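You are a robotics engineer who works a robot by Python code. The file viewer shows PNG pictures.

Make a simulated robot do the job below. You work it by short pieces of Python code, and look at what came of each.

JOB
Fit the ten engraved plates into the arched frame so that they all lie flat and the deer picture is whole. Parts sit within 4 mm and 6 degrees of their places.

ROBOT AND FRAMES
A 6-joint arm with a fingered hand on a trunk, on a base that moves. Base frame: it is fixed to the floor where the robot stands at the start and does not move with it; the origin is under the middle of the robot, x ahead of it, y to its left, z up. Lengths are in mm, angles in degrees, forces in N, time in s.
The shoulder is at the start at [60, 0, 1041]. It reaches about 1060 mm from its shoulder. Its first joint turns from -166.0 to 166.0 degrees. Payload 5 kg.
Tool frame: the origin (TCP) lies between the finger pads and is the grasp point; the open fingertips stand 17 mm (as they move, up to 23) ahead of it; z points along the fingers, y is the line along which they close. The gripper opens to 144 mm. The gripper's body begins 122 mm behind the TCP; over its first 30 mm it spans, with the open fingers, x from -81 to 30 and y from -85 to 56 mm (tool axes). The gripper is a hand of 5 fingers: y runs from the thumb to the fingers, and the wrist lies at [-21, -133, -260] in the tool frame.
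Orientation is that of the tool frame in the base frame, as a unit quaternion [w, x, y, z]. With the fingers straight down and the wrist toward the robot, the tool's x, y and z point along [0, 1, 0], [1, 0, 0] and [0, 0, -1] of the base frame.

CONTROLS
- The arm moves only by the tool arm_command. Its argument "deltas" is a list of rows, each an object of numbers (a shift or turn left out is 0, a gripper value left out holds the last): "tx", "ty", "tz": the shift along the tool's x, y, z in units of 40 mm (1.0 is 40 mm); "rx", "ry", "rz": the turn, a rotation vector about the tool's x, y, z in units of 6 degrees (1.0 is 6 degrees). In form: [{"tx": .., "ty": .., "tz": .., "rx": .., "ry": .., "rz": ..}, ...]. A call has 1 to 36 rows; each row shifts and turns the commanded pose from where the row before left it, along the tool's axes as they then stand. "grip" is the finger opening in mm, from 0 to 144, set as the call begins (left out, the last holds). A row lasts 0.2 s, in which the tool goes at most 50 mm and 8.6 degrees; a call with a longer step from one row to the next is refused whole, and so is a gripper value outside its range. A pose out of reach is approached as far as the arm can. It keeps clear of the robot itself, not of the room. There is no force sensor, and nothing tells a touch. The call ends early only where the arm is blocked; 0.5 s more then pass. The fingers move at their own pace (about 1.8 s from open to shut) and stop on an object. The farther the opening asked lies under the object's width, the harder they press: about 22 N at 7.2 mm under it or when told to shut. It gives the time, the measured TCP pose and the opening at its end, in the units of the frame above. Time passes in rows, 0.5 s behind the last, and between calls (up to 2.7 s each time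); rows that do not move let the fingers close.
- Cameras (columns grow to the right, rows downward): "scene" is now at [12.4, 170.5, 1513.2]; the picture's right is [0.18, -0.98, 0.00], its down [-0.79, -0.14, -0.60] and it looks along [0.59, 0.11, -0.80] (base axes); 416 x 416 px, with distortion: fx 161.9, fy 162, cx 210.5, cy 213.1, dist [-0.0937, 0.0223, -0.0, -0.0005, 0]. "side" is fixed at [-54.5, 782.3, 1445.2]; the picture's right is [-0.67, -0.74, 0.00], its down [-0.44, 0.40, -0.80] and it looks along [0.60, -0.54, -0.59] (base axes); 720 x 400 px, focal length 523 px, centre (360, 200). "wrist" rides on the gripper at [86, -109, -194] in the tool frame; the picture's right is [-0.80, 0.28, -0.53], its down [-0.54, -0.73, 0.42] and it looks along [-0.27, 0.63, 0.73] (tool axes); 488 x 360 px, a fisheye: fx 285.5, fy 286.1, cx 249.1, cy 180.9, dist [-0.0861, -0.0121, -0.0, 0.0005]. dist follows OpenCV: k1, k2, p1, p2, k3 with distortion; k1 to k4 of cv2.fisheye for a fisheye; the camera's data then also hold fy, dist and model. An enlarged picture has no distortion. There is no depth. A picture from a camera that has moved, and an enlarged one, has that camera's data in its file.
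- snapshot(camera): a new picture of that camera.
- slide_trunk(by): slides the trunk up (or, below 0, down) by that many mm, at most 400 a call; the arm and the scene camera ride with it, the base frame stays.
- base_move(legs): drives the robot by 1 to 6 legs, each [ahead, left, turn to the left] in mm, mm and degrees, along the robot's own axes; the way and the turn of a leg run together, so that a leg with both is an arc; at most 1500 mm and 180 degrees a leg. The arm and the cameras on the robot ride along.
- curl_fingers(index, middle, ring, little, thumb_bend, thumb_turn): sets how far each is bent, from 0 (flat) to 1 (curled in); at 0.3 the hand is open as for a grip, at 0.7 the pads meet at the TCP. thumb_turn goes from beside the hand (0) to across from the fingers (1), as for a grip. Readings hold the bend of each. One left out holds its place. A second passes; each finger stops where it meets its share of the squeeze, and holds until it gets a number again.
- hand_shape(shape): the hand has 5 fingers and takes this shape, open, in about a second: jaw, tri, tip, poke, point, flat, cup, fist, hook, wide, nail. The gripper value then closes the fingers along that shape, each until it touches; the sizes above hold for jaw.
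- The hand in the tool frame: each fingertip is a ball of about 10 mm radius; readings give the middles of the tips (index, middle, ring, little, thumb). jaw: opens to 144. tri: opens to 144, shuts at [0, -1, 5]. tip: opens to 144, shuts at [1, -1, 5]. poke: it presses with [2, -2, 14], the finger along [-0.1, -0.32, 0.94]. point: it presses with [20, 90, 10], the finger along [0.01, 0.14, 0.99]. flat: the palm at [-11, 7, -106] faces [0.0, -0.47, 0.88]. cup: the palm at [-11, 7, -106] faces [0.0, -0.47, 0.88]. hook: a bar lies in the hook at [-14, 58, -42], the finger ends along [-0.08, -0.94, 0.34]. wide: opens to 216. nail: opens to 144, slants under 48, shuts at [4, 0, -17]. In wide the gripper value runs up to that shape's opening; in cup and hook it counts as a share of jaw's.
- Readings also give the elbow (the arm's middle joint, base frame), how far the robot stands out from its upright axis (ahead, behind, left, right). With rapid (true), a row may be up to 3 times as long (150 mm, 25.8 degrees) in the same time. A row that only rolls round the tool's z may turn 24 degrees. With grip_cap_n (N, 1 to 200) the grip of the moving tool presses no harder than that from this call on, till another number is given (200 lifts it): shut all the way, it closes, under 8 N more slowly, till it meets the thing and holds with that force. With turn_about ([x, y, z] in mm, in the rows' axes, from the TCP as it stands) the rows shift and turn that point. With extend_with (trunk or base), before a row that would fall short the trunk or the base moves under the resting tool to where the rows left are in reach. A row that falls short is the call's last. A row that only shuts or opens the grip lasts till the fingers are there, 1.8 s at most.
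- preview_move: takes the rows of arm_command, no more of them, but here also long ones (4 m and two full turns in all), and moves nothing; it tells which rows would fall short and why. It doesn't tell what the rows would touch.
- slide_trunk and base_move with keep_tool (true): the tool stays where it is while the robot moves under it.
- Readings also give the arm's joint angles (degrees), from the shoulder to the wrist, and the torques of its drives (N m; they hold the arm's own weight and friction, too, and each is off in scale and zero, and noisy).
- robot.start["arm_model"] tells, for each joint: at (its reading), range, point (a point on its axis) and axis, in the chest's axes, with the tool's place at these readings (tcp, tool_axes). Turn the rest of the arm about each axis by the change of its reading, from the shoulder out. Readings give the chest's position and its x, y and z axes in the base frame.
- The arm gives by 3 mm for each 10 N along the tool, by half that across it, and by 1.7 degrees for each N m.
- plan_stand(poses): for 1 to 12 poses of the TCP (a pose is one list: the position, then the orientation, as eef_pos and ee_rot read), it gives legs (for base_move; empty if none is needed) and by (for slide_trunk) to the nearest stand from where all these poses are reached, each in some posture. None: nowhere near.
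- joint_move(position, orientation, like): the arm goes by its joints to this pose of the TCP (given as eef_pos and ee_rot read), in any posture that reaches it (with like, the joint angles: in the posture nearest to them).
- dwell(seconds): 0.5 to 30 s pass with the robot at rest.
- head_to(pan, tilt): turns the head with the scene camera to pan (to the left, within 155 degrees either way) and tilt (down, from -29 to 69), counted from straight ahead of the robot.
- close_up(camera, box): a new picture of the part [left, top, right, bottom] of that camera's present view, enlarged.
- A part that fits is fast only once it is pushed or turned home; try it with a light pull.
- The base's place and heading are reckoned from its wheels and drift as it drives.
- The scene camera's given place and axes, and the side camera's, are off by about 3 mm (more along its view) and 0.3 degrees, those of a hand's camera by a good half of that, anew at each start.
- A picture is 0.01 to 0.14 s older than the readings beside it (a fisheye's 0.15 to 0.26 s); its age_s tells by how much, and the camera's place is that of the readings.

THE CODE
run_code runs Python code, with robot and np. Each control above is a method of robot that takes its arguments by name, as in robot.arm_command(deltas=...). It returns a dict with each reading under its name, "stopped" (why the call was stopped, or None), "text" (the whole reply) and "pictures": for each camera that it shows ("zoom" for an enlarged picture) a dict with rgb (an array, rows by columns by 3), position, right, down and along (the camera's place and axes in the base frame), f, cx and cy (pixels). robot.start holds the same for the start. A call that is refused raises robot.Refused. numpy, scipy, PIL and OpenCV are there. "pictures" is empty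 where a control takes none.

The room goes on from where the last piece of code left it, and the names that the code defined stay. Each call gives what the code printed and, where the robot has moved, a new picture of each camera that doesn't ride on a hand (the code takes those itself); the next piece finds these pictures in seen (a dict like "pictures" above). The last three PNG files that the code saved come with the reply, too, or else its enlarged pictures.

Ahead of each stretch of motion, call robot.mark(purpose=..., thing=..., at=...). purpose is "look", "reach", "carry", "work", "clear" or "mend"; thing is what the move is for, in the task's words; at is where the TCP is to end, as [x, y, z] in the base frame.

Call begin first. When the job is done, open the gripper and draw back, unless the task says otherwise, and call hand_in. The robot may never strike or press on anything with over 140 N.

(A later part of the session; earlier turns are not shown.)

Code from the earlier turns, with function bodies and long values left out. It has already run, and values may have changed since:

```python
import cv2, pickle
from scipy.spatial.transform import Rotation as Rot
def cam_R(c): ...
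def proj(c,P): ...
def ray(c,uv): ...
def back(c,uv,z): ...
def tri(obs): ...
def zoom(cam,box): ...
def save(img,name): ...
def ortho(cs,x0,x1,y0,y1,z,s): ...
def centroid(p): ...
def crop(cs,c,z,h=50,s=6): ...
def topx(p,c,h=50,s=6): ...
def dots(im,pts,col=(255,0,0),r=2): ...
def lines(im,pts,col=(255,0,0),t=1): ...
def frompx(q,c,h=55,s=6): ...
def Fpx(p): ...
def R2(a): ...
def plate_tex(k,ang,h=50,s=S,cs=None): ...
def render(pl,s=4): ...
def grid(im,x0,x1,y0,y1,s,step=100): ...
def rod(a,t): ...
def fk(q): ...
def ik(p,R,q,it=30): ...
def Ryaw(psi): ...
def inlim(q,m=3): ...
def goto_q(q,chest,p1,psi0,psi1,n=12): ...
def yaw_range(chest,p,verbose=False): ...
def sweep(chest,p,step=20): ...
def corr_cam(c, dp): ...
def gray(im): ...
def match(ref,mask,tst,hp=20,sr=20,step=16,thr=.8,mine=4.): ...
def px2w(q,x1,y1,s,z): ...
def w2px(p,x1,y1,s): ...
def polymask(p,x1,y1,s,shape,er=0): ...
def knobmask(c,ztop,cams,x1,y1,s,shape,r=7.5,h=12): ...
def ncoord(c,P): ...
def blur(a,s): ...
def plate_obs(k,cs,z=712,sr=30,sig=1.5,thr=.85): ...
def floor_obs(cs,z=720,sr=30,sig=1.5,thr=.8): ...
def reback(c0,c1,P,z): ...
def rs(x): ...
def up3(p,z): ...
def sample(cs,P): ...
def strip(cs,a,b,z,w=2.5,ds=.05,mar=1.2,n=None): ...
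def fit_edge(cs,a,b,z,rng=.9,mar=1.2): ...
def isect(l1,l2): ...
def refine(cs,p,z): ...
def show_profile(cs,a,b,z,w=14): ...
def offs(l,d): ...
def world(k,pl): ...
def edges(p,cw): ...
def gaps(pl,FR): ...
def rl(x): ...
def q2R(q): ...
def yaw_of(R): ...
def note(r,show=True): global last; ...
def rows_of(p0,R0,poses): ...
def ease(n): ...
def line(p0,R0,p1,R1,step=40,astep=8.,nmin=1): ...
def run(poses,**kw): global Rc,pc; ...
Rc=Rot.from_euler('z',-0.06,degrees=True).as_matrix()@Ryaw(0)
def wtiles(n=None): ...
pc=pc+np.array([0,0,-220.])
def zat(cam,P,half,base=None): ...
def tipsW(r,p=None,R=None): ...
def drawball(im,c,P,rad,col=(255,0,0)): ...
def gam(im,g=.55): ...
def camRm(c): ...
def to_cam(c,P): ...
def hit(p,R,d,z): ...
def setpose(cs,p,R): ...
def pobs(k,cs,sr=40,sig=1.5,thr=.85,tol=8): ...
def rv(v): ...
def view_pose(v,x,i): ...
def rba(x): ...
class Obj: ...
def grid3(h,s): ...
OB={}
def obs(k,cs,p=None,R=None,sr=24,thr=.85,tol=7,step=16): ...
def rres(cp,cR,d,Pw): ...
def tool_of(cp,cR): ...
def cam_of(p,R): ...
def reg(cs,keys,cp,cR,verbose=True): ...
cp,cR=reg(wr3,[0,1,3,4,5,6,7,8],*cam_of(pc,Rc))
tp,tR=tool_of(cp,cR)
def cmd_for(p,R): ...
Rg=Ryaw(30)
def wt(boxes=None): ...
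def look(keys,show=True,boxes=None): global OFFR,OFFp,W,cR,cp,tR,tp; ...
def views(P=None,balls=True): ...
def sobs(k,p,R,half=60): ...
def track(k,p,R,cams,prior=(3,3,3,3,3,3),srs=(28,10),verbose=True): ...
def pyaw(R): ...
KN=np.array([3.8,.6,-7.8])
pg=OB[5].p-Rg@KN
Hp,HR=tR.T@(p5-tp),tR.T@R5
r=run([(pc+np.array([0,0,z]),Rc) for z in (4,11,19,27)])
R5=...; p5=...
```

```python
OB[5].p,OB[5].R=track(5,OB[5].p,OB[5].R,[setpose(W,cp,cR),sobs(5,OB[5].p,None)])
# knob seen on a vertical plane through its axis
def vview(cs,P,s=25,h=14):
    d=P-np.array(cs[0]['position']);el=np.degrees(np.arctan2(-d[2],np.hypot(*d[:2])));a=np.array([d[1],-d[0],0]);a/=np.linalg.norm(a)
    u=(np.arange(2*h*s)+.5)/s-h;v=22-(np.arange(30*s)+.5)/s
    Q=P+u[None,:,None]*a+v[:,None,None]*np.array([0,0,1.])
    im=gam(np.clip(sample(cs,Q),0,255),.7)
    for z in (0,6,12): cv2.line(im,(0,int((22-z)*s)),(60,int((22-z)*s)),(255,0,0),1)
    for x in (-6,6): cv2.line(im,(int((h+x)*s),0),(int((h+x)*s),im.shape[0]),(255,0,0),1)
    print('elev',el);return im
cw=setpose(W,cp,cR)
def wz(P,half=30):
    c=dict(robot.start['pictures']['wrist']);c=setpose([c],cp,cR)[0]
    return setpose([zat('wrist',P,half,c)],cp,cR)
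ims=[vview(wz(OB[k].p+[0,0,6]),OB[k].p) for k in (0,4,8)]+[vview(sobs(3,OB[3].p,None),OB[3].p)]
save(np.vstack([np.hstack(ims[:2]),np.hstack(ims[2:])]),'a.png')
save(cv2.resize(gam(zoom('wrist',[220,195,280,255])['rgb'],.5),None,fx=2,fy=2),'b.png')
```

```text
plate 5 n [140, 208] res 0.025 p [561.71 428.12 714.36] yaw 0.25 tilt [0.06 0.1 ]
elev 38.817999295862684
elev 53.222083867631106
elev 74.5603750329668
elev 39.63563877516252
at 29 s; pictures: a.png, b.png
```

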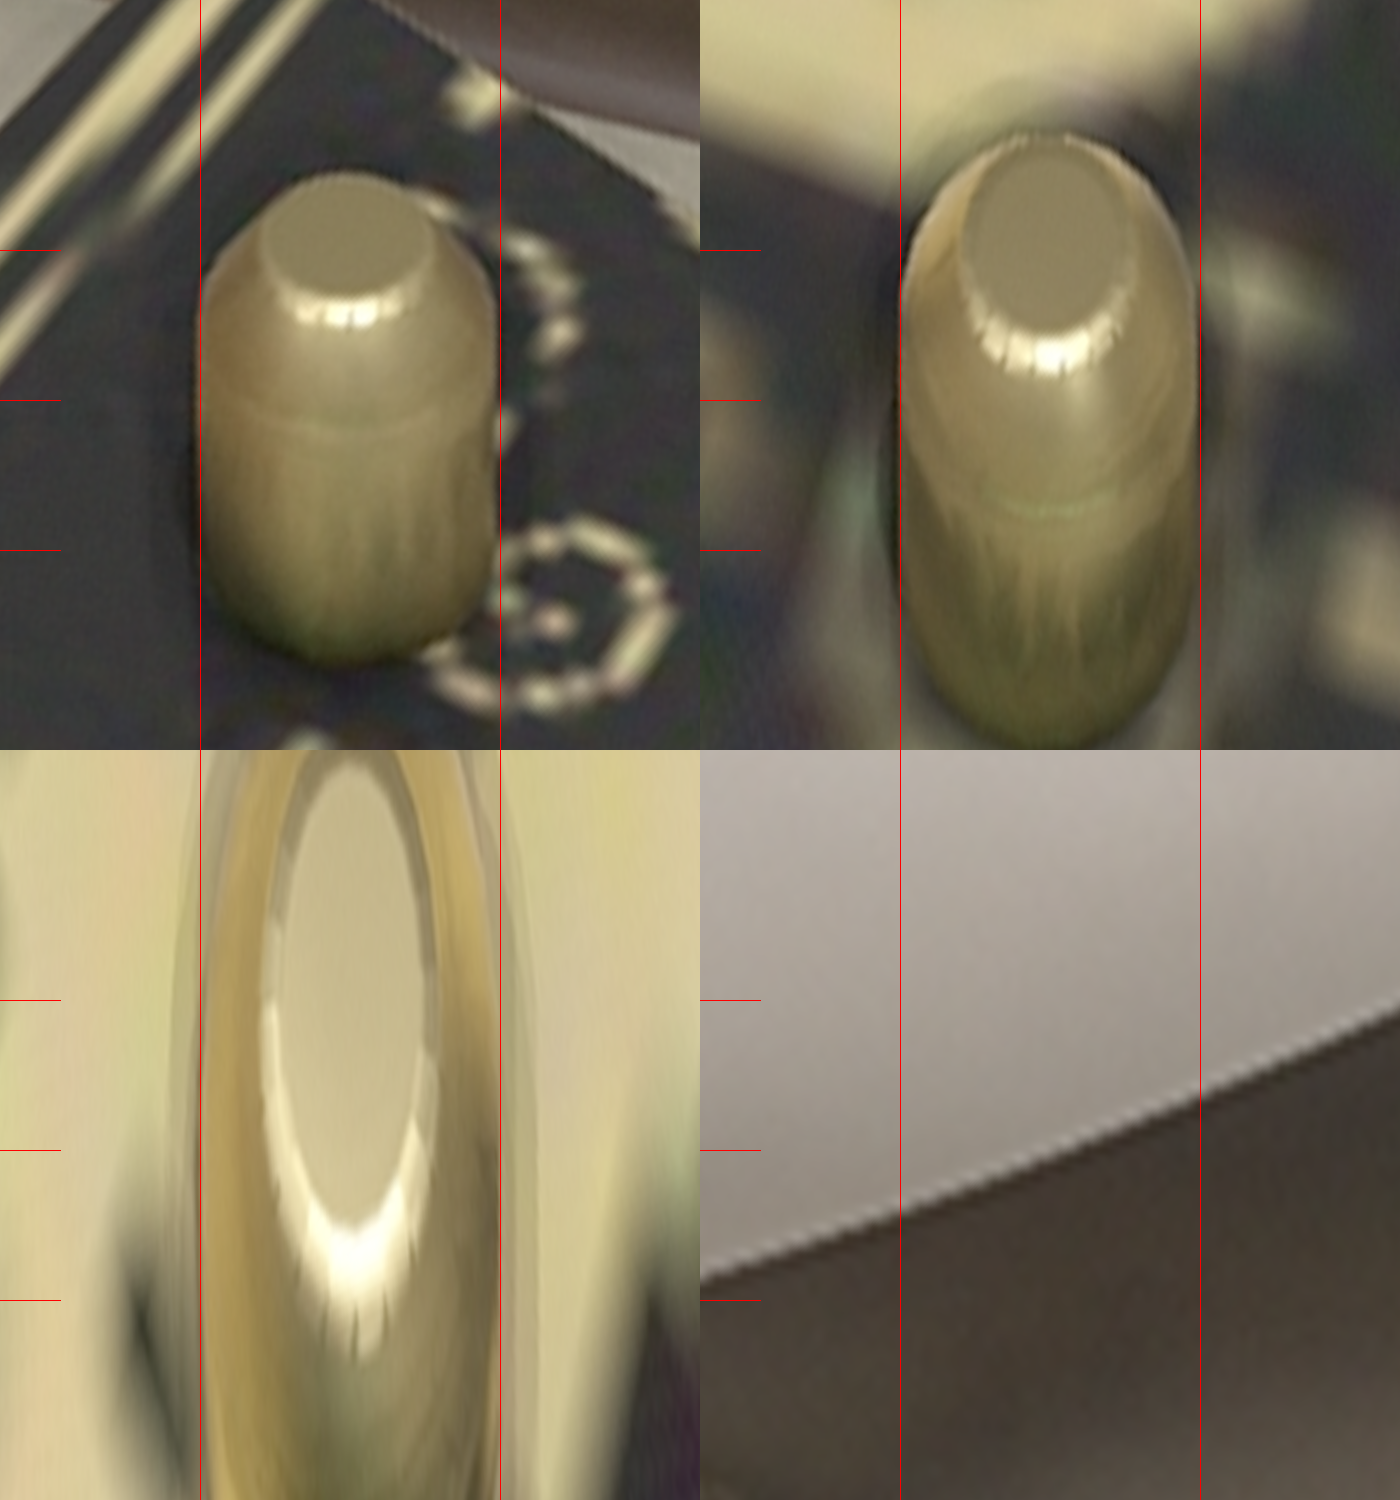

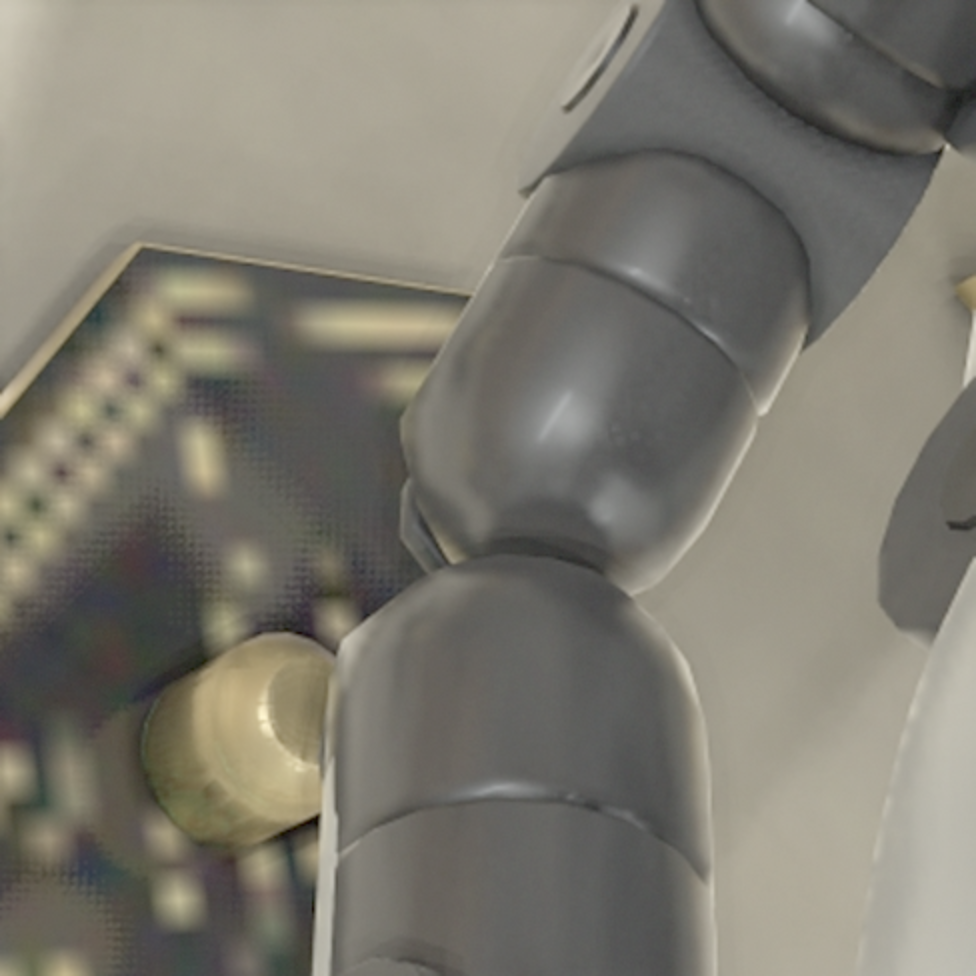

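```python
KN=np.array([4.2,.3,-8.2])
robot.mark(purpose='mend',thing='knob of the plate with the tail',at=[564,425,707])
OFFp=np.array([-1.2,-2.7,-.6])
pg=OB[5].p-Rg@KN;p1,R1=cmd_for(pg,Rg)
r=run([(pc+(p1-pc)*np.array([a,a,b]),R1) for a,b in ((.3,0),(.7,.1),(1,.25),(1,.5),(1,.8),(1,1))],grip=22);print(r['fingertips'],r['joint torques'])
look([0,1,4,5,6,8]);print('knob in tool',tR.T@(OB[5].p-tp))
r=run([(pc,Rc)],grip=0,grip_cap_n=15);print(r['fingertips'],r['joint torques'],r['bend'])
look([0,1,4,6,8])
p5,R5=track(5,OB[5].p,OB[5].R,[setpose(W,cp,cR),sobs(5,OB[5].p,None)])
print('moved',p5-OB[5].p,'in tool',tR.T@(p5-tp))
views()
```

```text
t 30.8 stop None pos [563.8, 424.8, 707.4] yaw 30.00 zaxis [-0.2   0.11] w 22.3 q [-20.6, 0.0, 0.0, 125.8, 13.0, 21.4, -30.3] chest [30.8, 199.6, 822.5] [31.2, 200.6, -0.1]
   cmd [564.75 427.03 706.76] err [-0.95 -2.23  0.64] [0.03 0.19 0.29]
[[4.2, 20.6, -16.4], [-13.1, -5.1, -66.0], [-34.4, -9.7, -78.1], [-51.6, -12.1, -87.9], [3.2, -21.7, -18.3]] [-0.35, -19.2, 0.58, -14.9, 0.6, -1.43, 0.21]
reg {0: 25, 1: 38, 4: 62, 5: 65, 6: 34, 8: 107} res 0.030 [-0.01  0.24  0.14  1.34 -0.27  2.18]
tool [564.15 424.36 707.78] off [-0.61 -2.67  1.02] [-0.1   0.23  0.43]
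knob in tool [ 4.48 -0.24 -6.57]
t 31.9 stop None pos [563.6, 424.8, 707.1] yaw 30.00 zaxis [-0.2   0.11] w 8.1 q [-20.6, 0.0, 0.0, 125.8, 13.0, 21.5, -30.2] chest [30.9, 199.6, 822.5] [31.2, 200.6, -0.1]
   cmd [564.75 427.03 706.76] err [-1.15 -2.23  0.34] [0.03 0.19 0.29]
[[5.3, 13.1, -15.8], [-10.9, -6.2, -69.3], [-35.5, -10.1, -79.7], [-51.6, -12.2, -89.1], [1.9, -16.5, -17.6]] [0.26, -18.08, 0.78, -15.39, 0.56, -1.49, 0.16] [0.74, 0.94, 0.96, 0.97, 0.53, 1.0]
reg {0: 25, 1: 37, 4: 62, 6: 40, 8: 108} res 0.030 [ 0.1  -0.11 -0.03 -1.01 -0.15 -0.32]
tool [563.49 424.46 707.68] off [-1.26 -2.57  0.93] [-0.    0.12  0.4 ]
plate 5 n [98, 98] res 0.067 p [561.48 428.11 714.5 ] yaw 0.32 tilt [-0.06  0.07]
moved [-0.23 -0.01  0.14] in tool [ 4.18  0.08 -6.81]
at 32 s; pictures: scene, side, a.png, b.png
```

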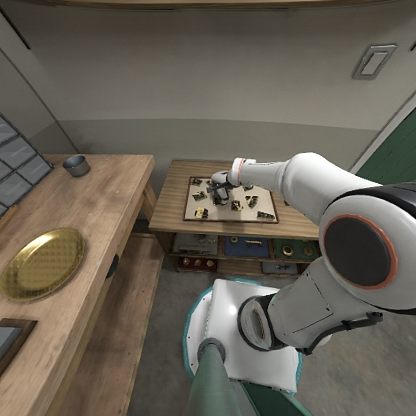

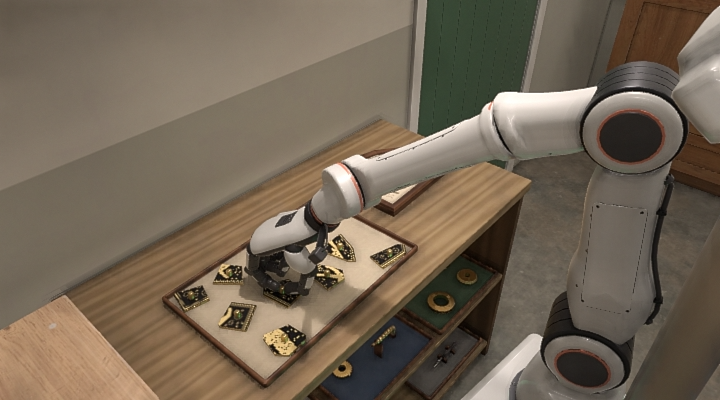

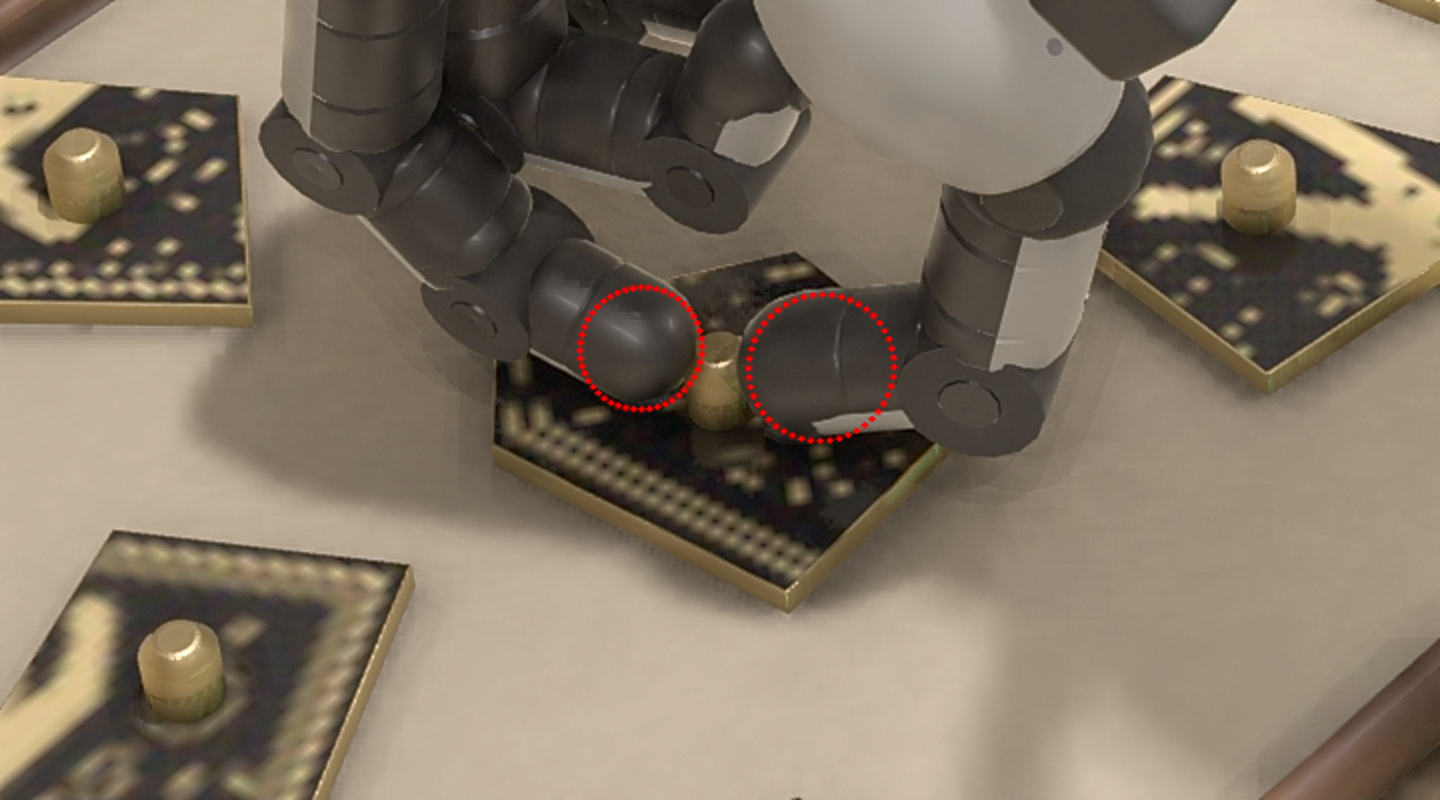

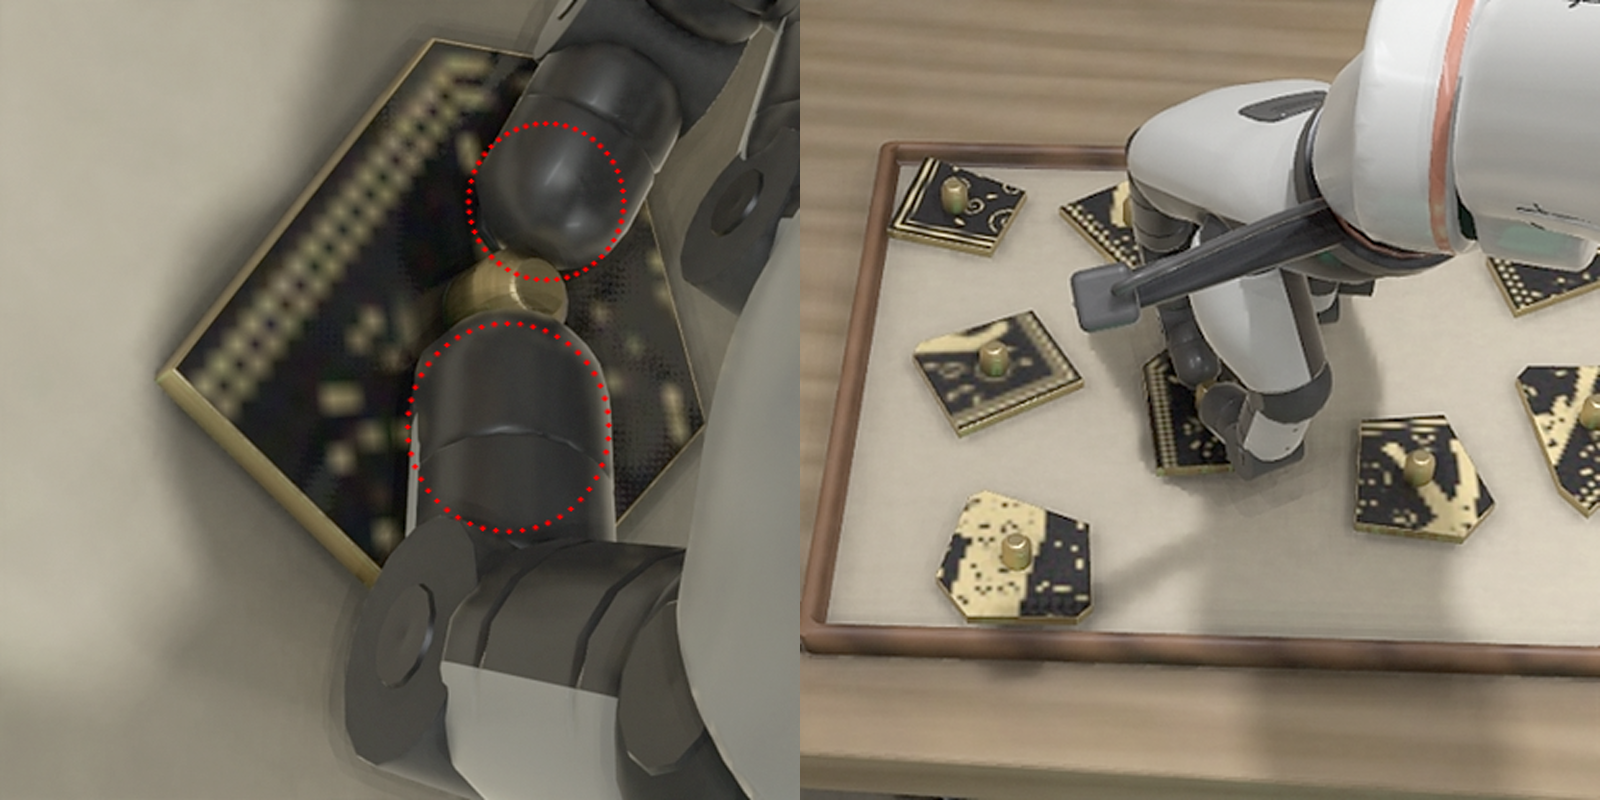

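```python
OB[5].p,OB[5].R=p5,R5
Hp,HR=tR.T@(p5-tp),tR.T@R5
robot.mark(purpose='carry',thing='plate with the tail',at=[707,75,720])
r=run([(pc+np.array([0,0,z]),Rc) for z in (1,2.2,3.6,5)])
print(last['fingertips'],last['joint torques'])
look([0,1,4,6,8])
p5,R5=track(5,tp+tR@Hp,tR@HR,[setpose(W,cp,cR),sobs(5,tp+tR@Hp,None)])
print('in tool',tR.T@(p5-tp),np.degrees(Rot.from_matrix(tR.T@R5@HR.T).as_rotvec()))
views()
```

```text
t 33.2 stop None pos [563.9, 425.4, 710.5] yaw 30.00 zaxis [-0.2   0.11] w 3.7 q [-20.7, -0.3, 0.0, 125.5, 12.1, 22.2, -29.6] chest [30.9, 199.6, 822.5] [31.1, 200.6, -0.1]
   cmd [564.75 427.03 711.76] err [-0.85 -1.63 -1.26] [0.03 0.19 0.29]
[[5.3, 10.7, -15.8], [-11.7, -4.4, -82.9], [-34.9, -6.9, -93.0], [-52.4, -7.5, -100.0], [3.3, -15.1, -17.9]] [0.14, -19.0, 0.67, -16.89, 0.57, -1.6, 0.17]
reg {0: 27, 1: 40, 4: 63, 6: 42, 8: 107} res 0.029 [-0.02  0.06  0.    0.33  0.23 -1.37]
tool [563.63 424.63 711.19] off [-1.12 -2.4  -0.57] [-0.02  0.18  0.4 ]
plate 5 n [106, 124] res 0.075 p [561.37 428.73 713.02] yaw -0.32 tilt [-1.  -0.6]
in tool [ 4.69  0.1  -1.82] [-1.21  0.11  0.64]
at 33 s; pictures: scene, side, a.png, b.png
```

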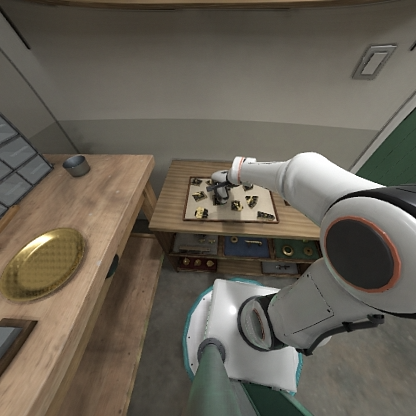

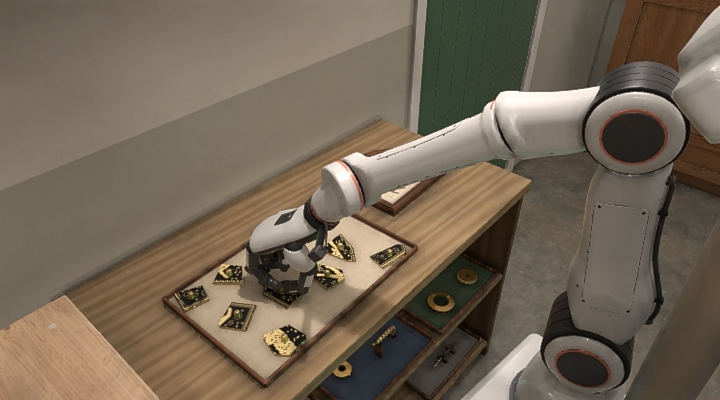

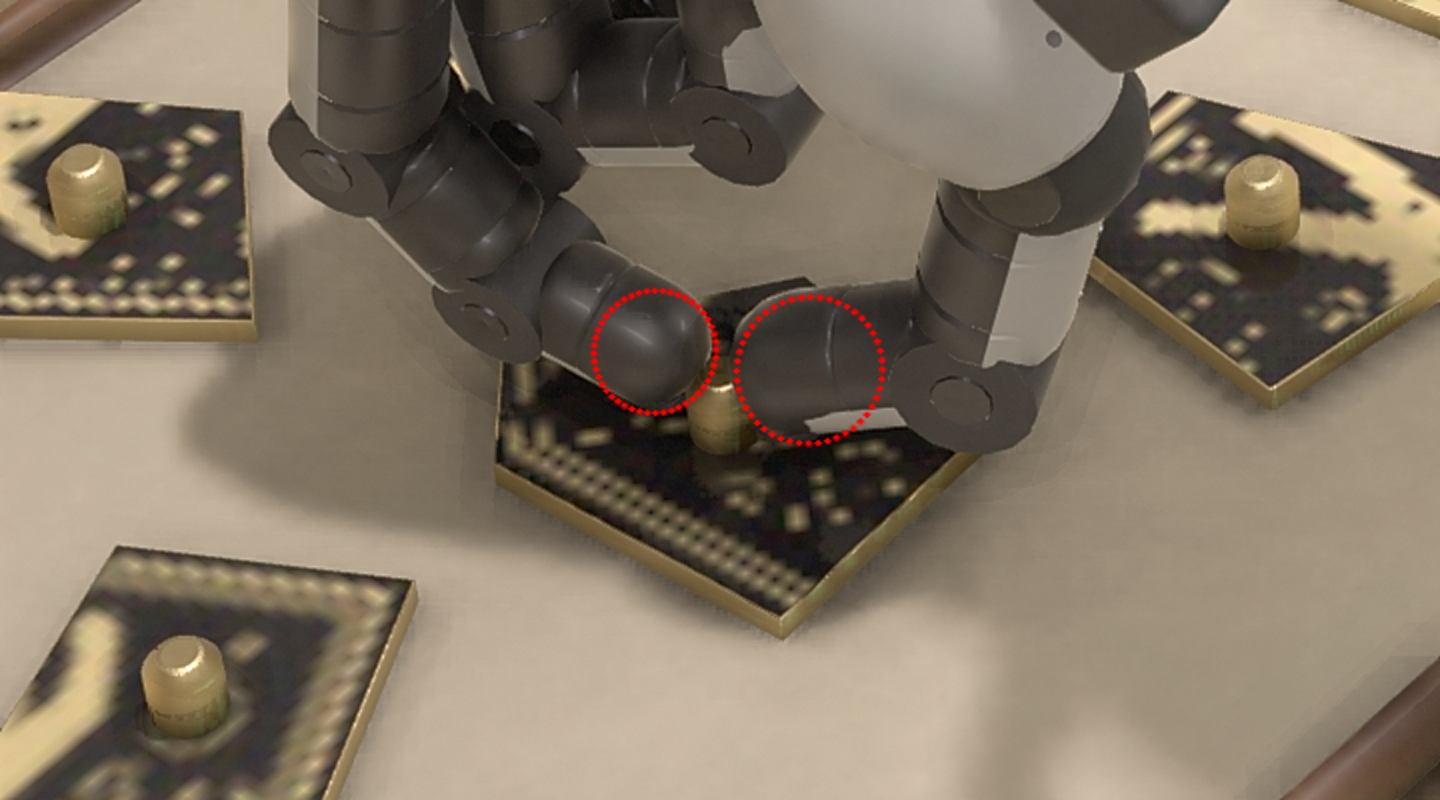

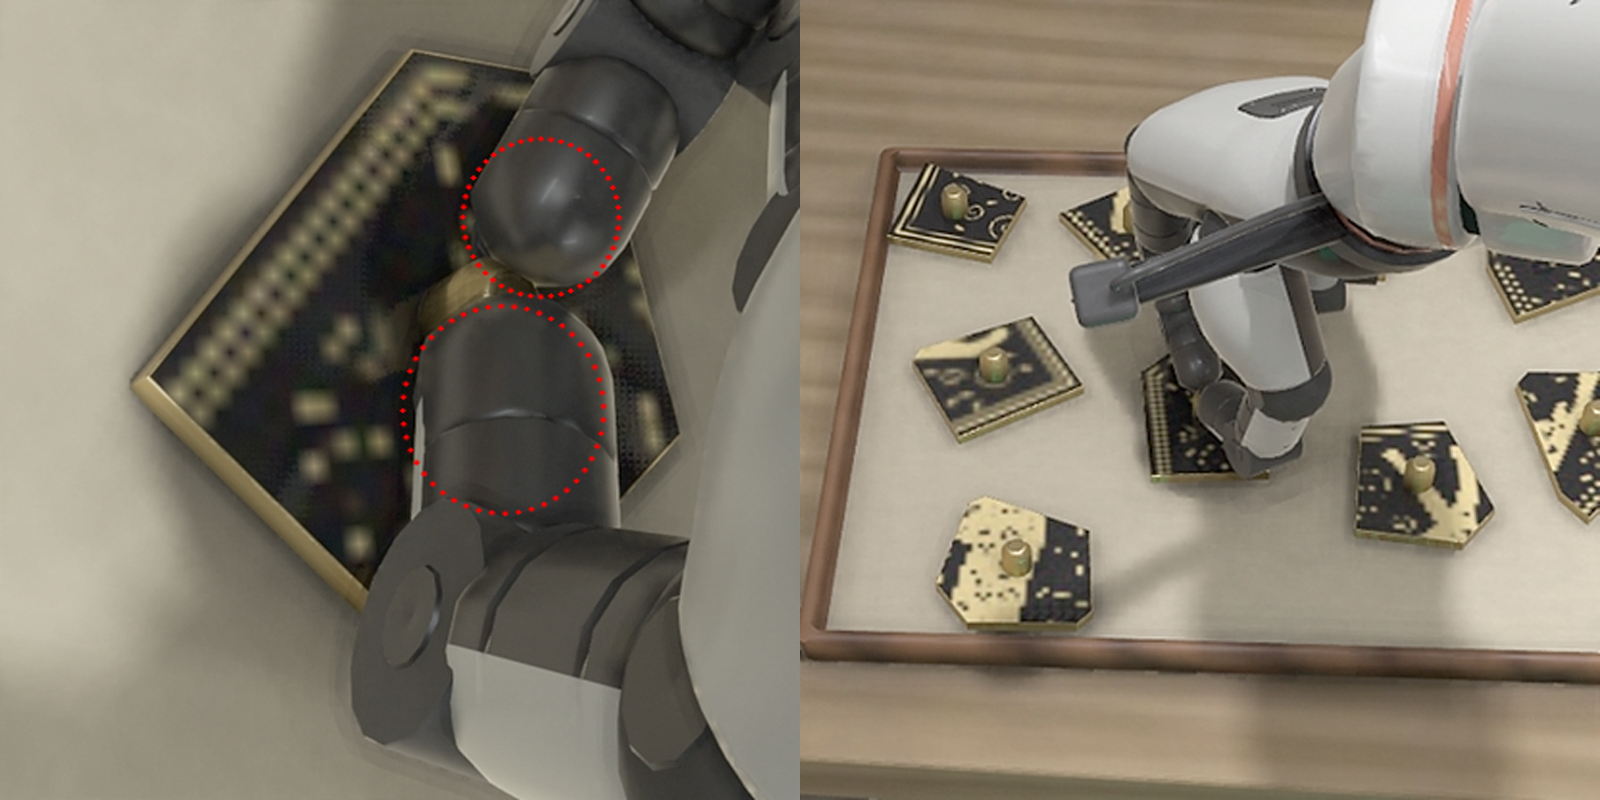

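```python
r=robot.snapshot(camera='wrist');print({k:v for k,v in r.items() if k not in('pictures',)})
look([0,1,4,6,8])
cw=setpose(W,cp,cR);cs_=sobs(5,OB[5].p,None)
p5,R5=track(5,OB[5].p,OB[5].R,[cw,cs_])
track(5,OB[5].p,OB[5].R,[cw],prior=(.01,.01,3,3,3,.01));track(5,OB[5].p,OB[5].R,[cs_],prior=(.01,.01,3,3,3,.01))
views()
```

```text
{'stopped': None, 'text': 'taken', 'taken': ''}
reg {0: 27, 1: 40, 4: 63, 6: 42, 8: 107} res 0.028 [ 0.   -0.    0.   -0.01 -0.01 -0.01]
tool [563.63 424.63 711.18] off [-1.12 -2.41 -0.57] [-0.02  0.17  0.41]
plate 5 n [106, 124] res 0.074 p [561.38 428.73 713.02] yaw -0.32 tilt [-1.   -0.59]
plate 5 n [105] res 0.022 p [560.37 428.85 714.5 ] yaw -0.05 tilt [-0.06  0.07]
plate 5 n [123] res 0.021 p [559.96 429.26 714.5 ] yaw -1.54 tilt [-0.06  0.07]
at 33 s; pictures: a.png, b.png
```

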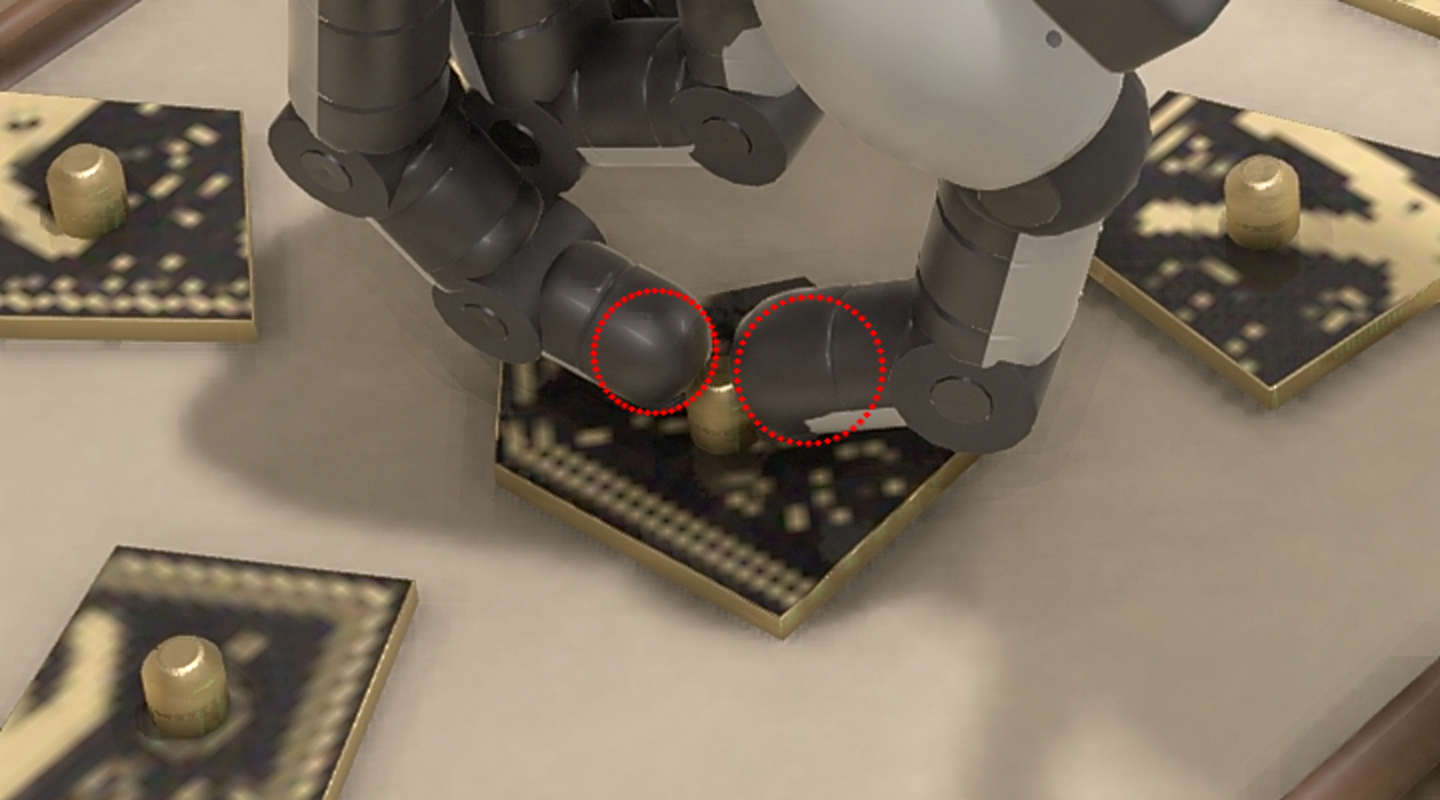

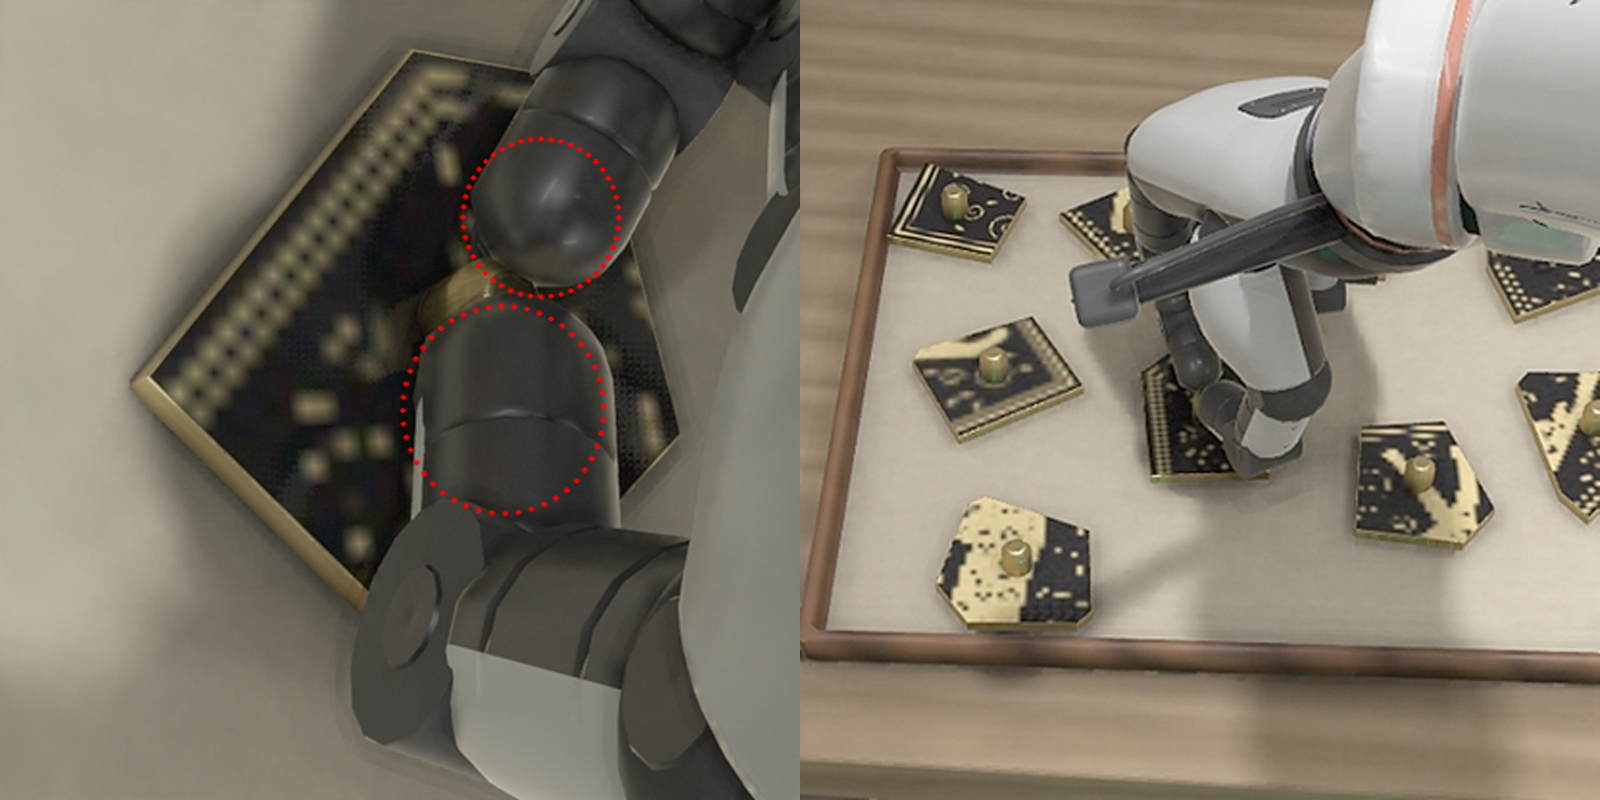

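```python
robot.mark(purpose='mend',thing='knob of the plate with the tail',at=[563,425,707])
OB[5].p,OB[5].R=np.array([560.0,429.2,714.35]),rv([0,0,-1.5])
OFFp=np.array([-1.2,-2.6,-.6])
pg=OB[5].p-Rg@KN;p1,R1=cmd_for(pg,Rg)
r=run([(pc+(p1-pc)*np.array([a,a,b]),R1) for a,b in ((0,0),(.5,0),(1,.4),(1,1))],grip=20);print(r['fingertips'],r['joint torques'])
look([0,1,4,6,8]);cw=setpose(W,cp,cR)
OB[5].p,OB[5].R=track(5,OB[5].p,OB[5].R,[cw,sobs(5,OB[5].p,None)]);print('knob in tool',tR.T@(OB[5].p-tp))
```

```text
t 34.5 stop None pos [563.4, 425.2, 706.1] yaw 29.49 zaxis [0.27 0.24] w 20.9 q [-21.0, -0.2, 0.0, 126.2, 12.0, 20.5, -28.2] chest [30.8, 199.6, 822.5] [31.2, 200.6, -0.1]
   cmd [563.04 428.01 706.75] err [ 0.36 -2.81 -0.65] [ 0.22 -0.1  -0.11]
[[4.7, 21.3, -16.0], [-12.9, -6.6, -67.7], [-35.3, -9.8, -81.3], [-51.4, -10.8, -90.3], [2.9, -21.6, -18.0]] [0.05, -18.56, 0.52, -15.59, 0.57, -1.63, 0.14]
reg {0: 25, 1: 39, 4: 62, 6: 33, 8: 108} res 0.029 [ 0.12 -0.27 -0.39  0.29  0.61  0.05]
tool [562.88 425.49 706.79] off [-0.16 -2.52  0.04] [ 0.1  -0.09  0.02]
plate 5 n [112, 116] res 0.028 p [560.77 428.85 714.31] yaw -1.54 tilt [0.05 0.08]
knob in tool [ 3.96 -0.13 -7.52]
at 35 s; pictures: scene, side, 321_zoom.png, 322_zoom.png, 323_zoom.png
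```

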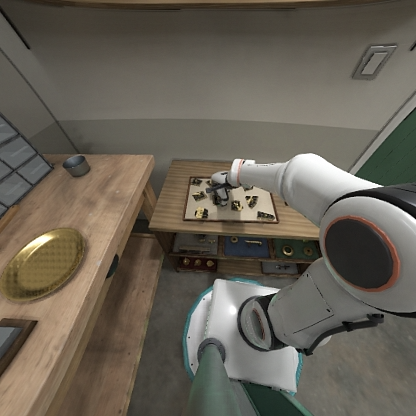

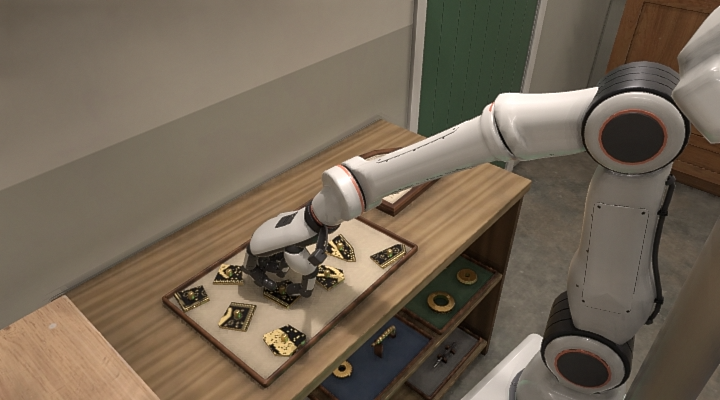

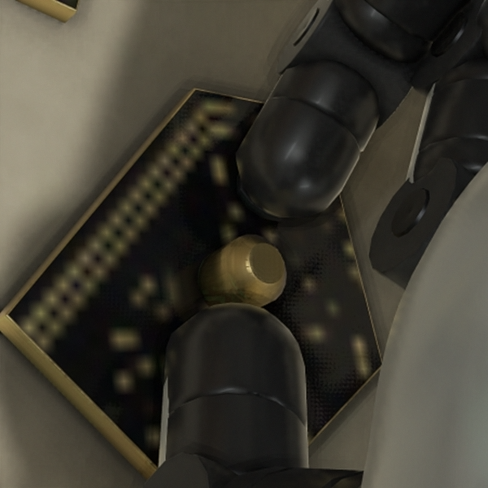

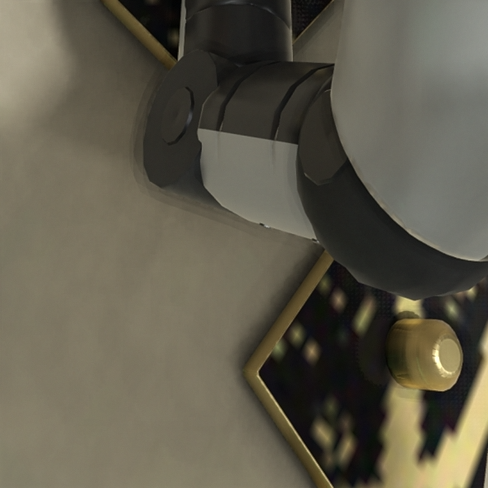

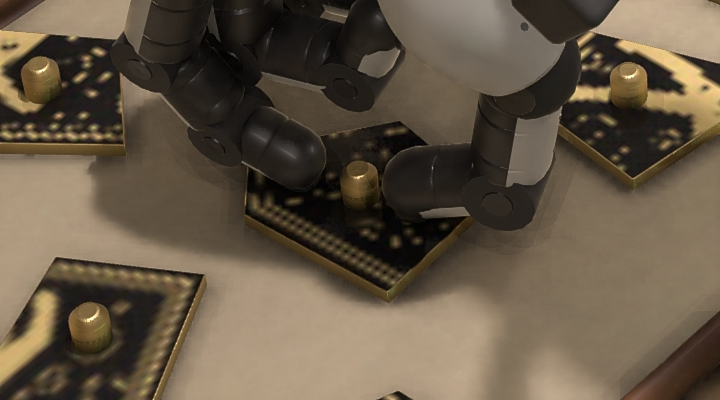

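```python
def fpic(): return zoom('wrist',[215,190,295,270])
f0=fpic()
r=run([(pc+np.array([0,0,-1.25]),Rc),(pc+np.array([0,0,-2.5]),Rc),(pc+np.array([0,0,-2.5]),Rc)]);print(r['fingertips'],r['joint torques'])
look([0,1,4,6,8]);cw=setpose(W,cp,cR)
OB[5].p,OB[5].R=track(5,OB[5].p,OB[5].R,[cw,sobs(5,OB[5].p,None)]);print('knob in tool',tR.T@(OB[5].p-tp))
f1=fpic()
def cmp(a,b):
    A=gam(a['rgb'],.5);B=gam(b['rgb'],.5);C=np.stack([A[...,1],B[...,1],B[...,1]],-1)
    return cv2.resize(np.hstack([B,C]),None,fx=1.6,fy=1.6,interpolation=cv2.INTER_CUBIC)
views();save(cmp(f0,f1),'b.png')
```

```text
t 35.3 stop None pos [563.0, 426.7, 706.8] yaw 29.49 zaxis [0.37 0.18] w 20.1 q [-21.1, -0.3, 0.0, 126.4, 12.3, 20.0, -28.2] chest [30.7, 199.5, 822.6] [31.2, 200.6, -0.1]
   cmd [563.04 428.01 704.25] err [-0.04 -1.31  2.55] [ 0.16 -0.2  -0.11]
[[4.3, 20.4, -15.4], [-12.9, -4.9, -67.1], [-35.4, -9.8, -78.3], [-52.2, -12.5, -88.0], [2.9, -21.6, -18.0]] [-0.35, -15.88, 0.07, -12.97, 0.44, -1.06, 0.08]
reg {0: 25, 1: 39, 4: 62, 6: 34, 8: 109} res 0.029 [ 0.07 -0.2  -0.01 -0.65  0.18  2.21]
tool [562.89 425.89 706.95] off [-0.15 -2.12  2.7 ] [ 0.17 -0.29  0.01]
plate 5 n [111, 114] res 0.026 p [560.82 428.9  714.16] yaw -1.52 tilt [0.03 0.08]
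knob in tool [ 3.63 -0.25 -7.21]
at 35 s; pictures: scene, side, a.png, b.png
```

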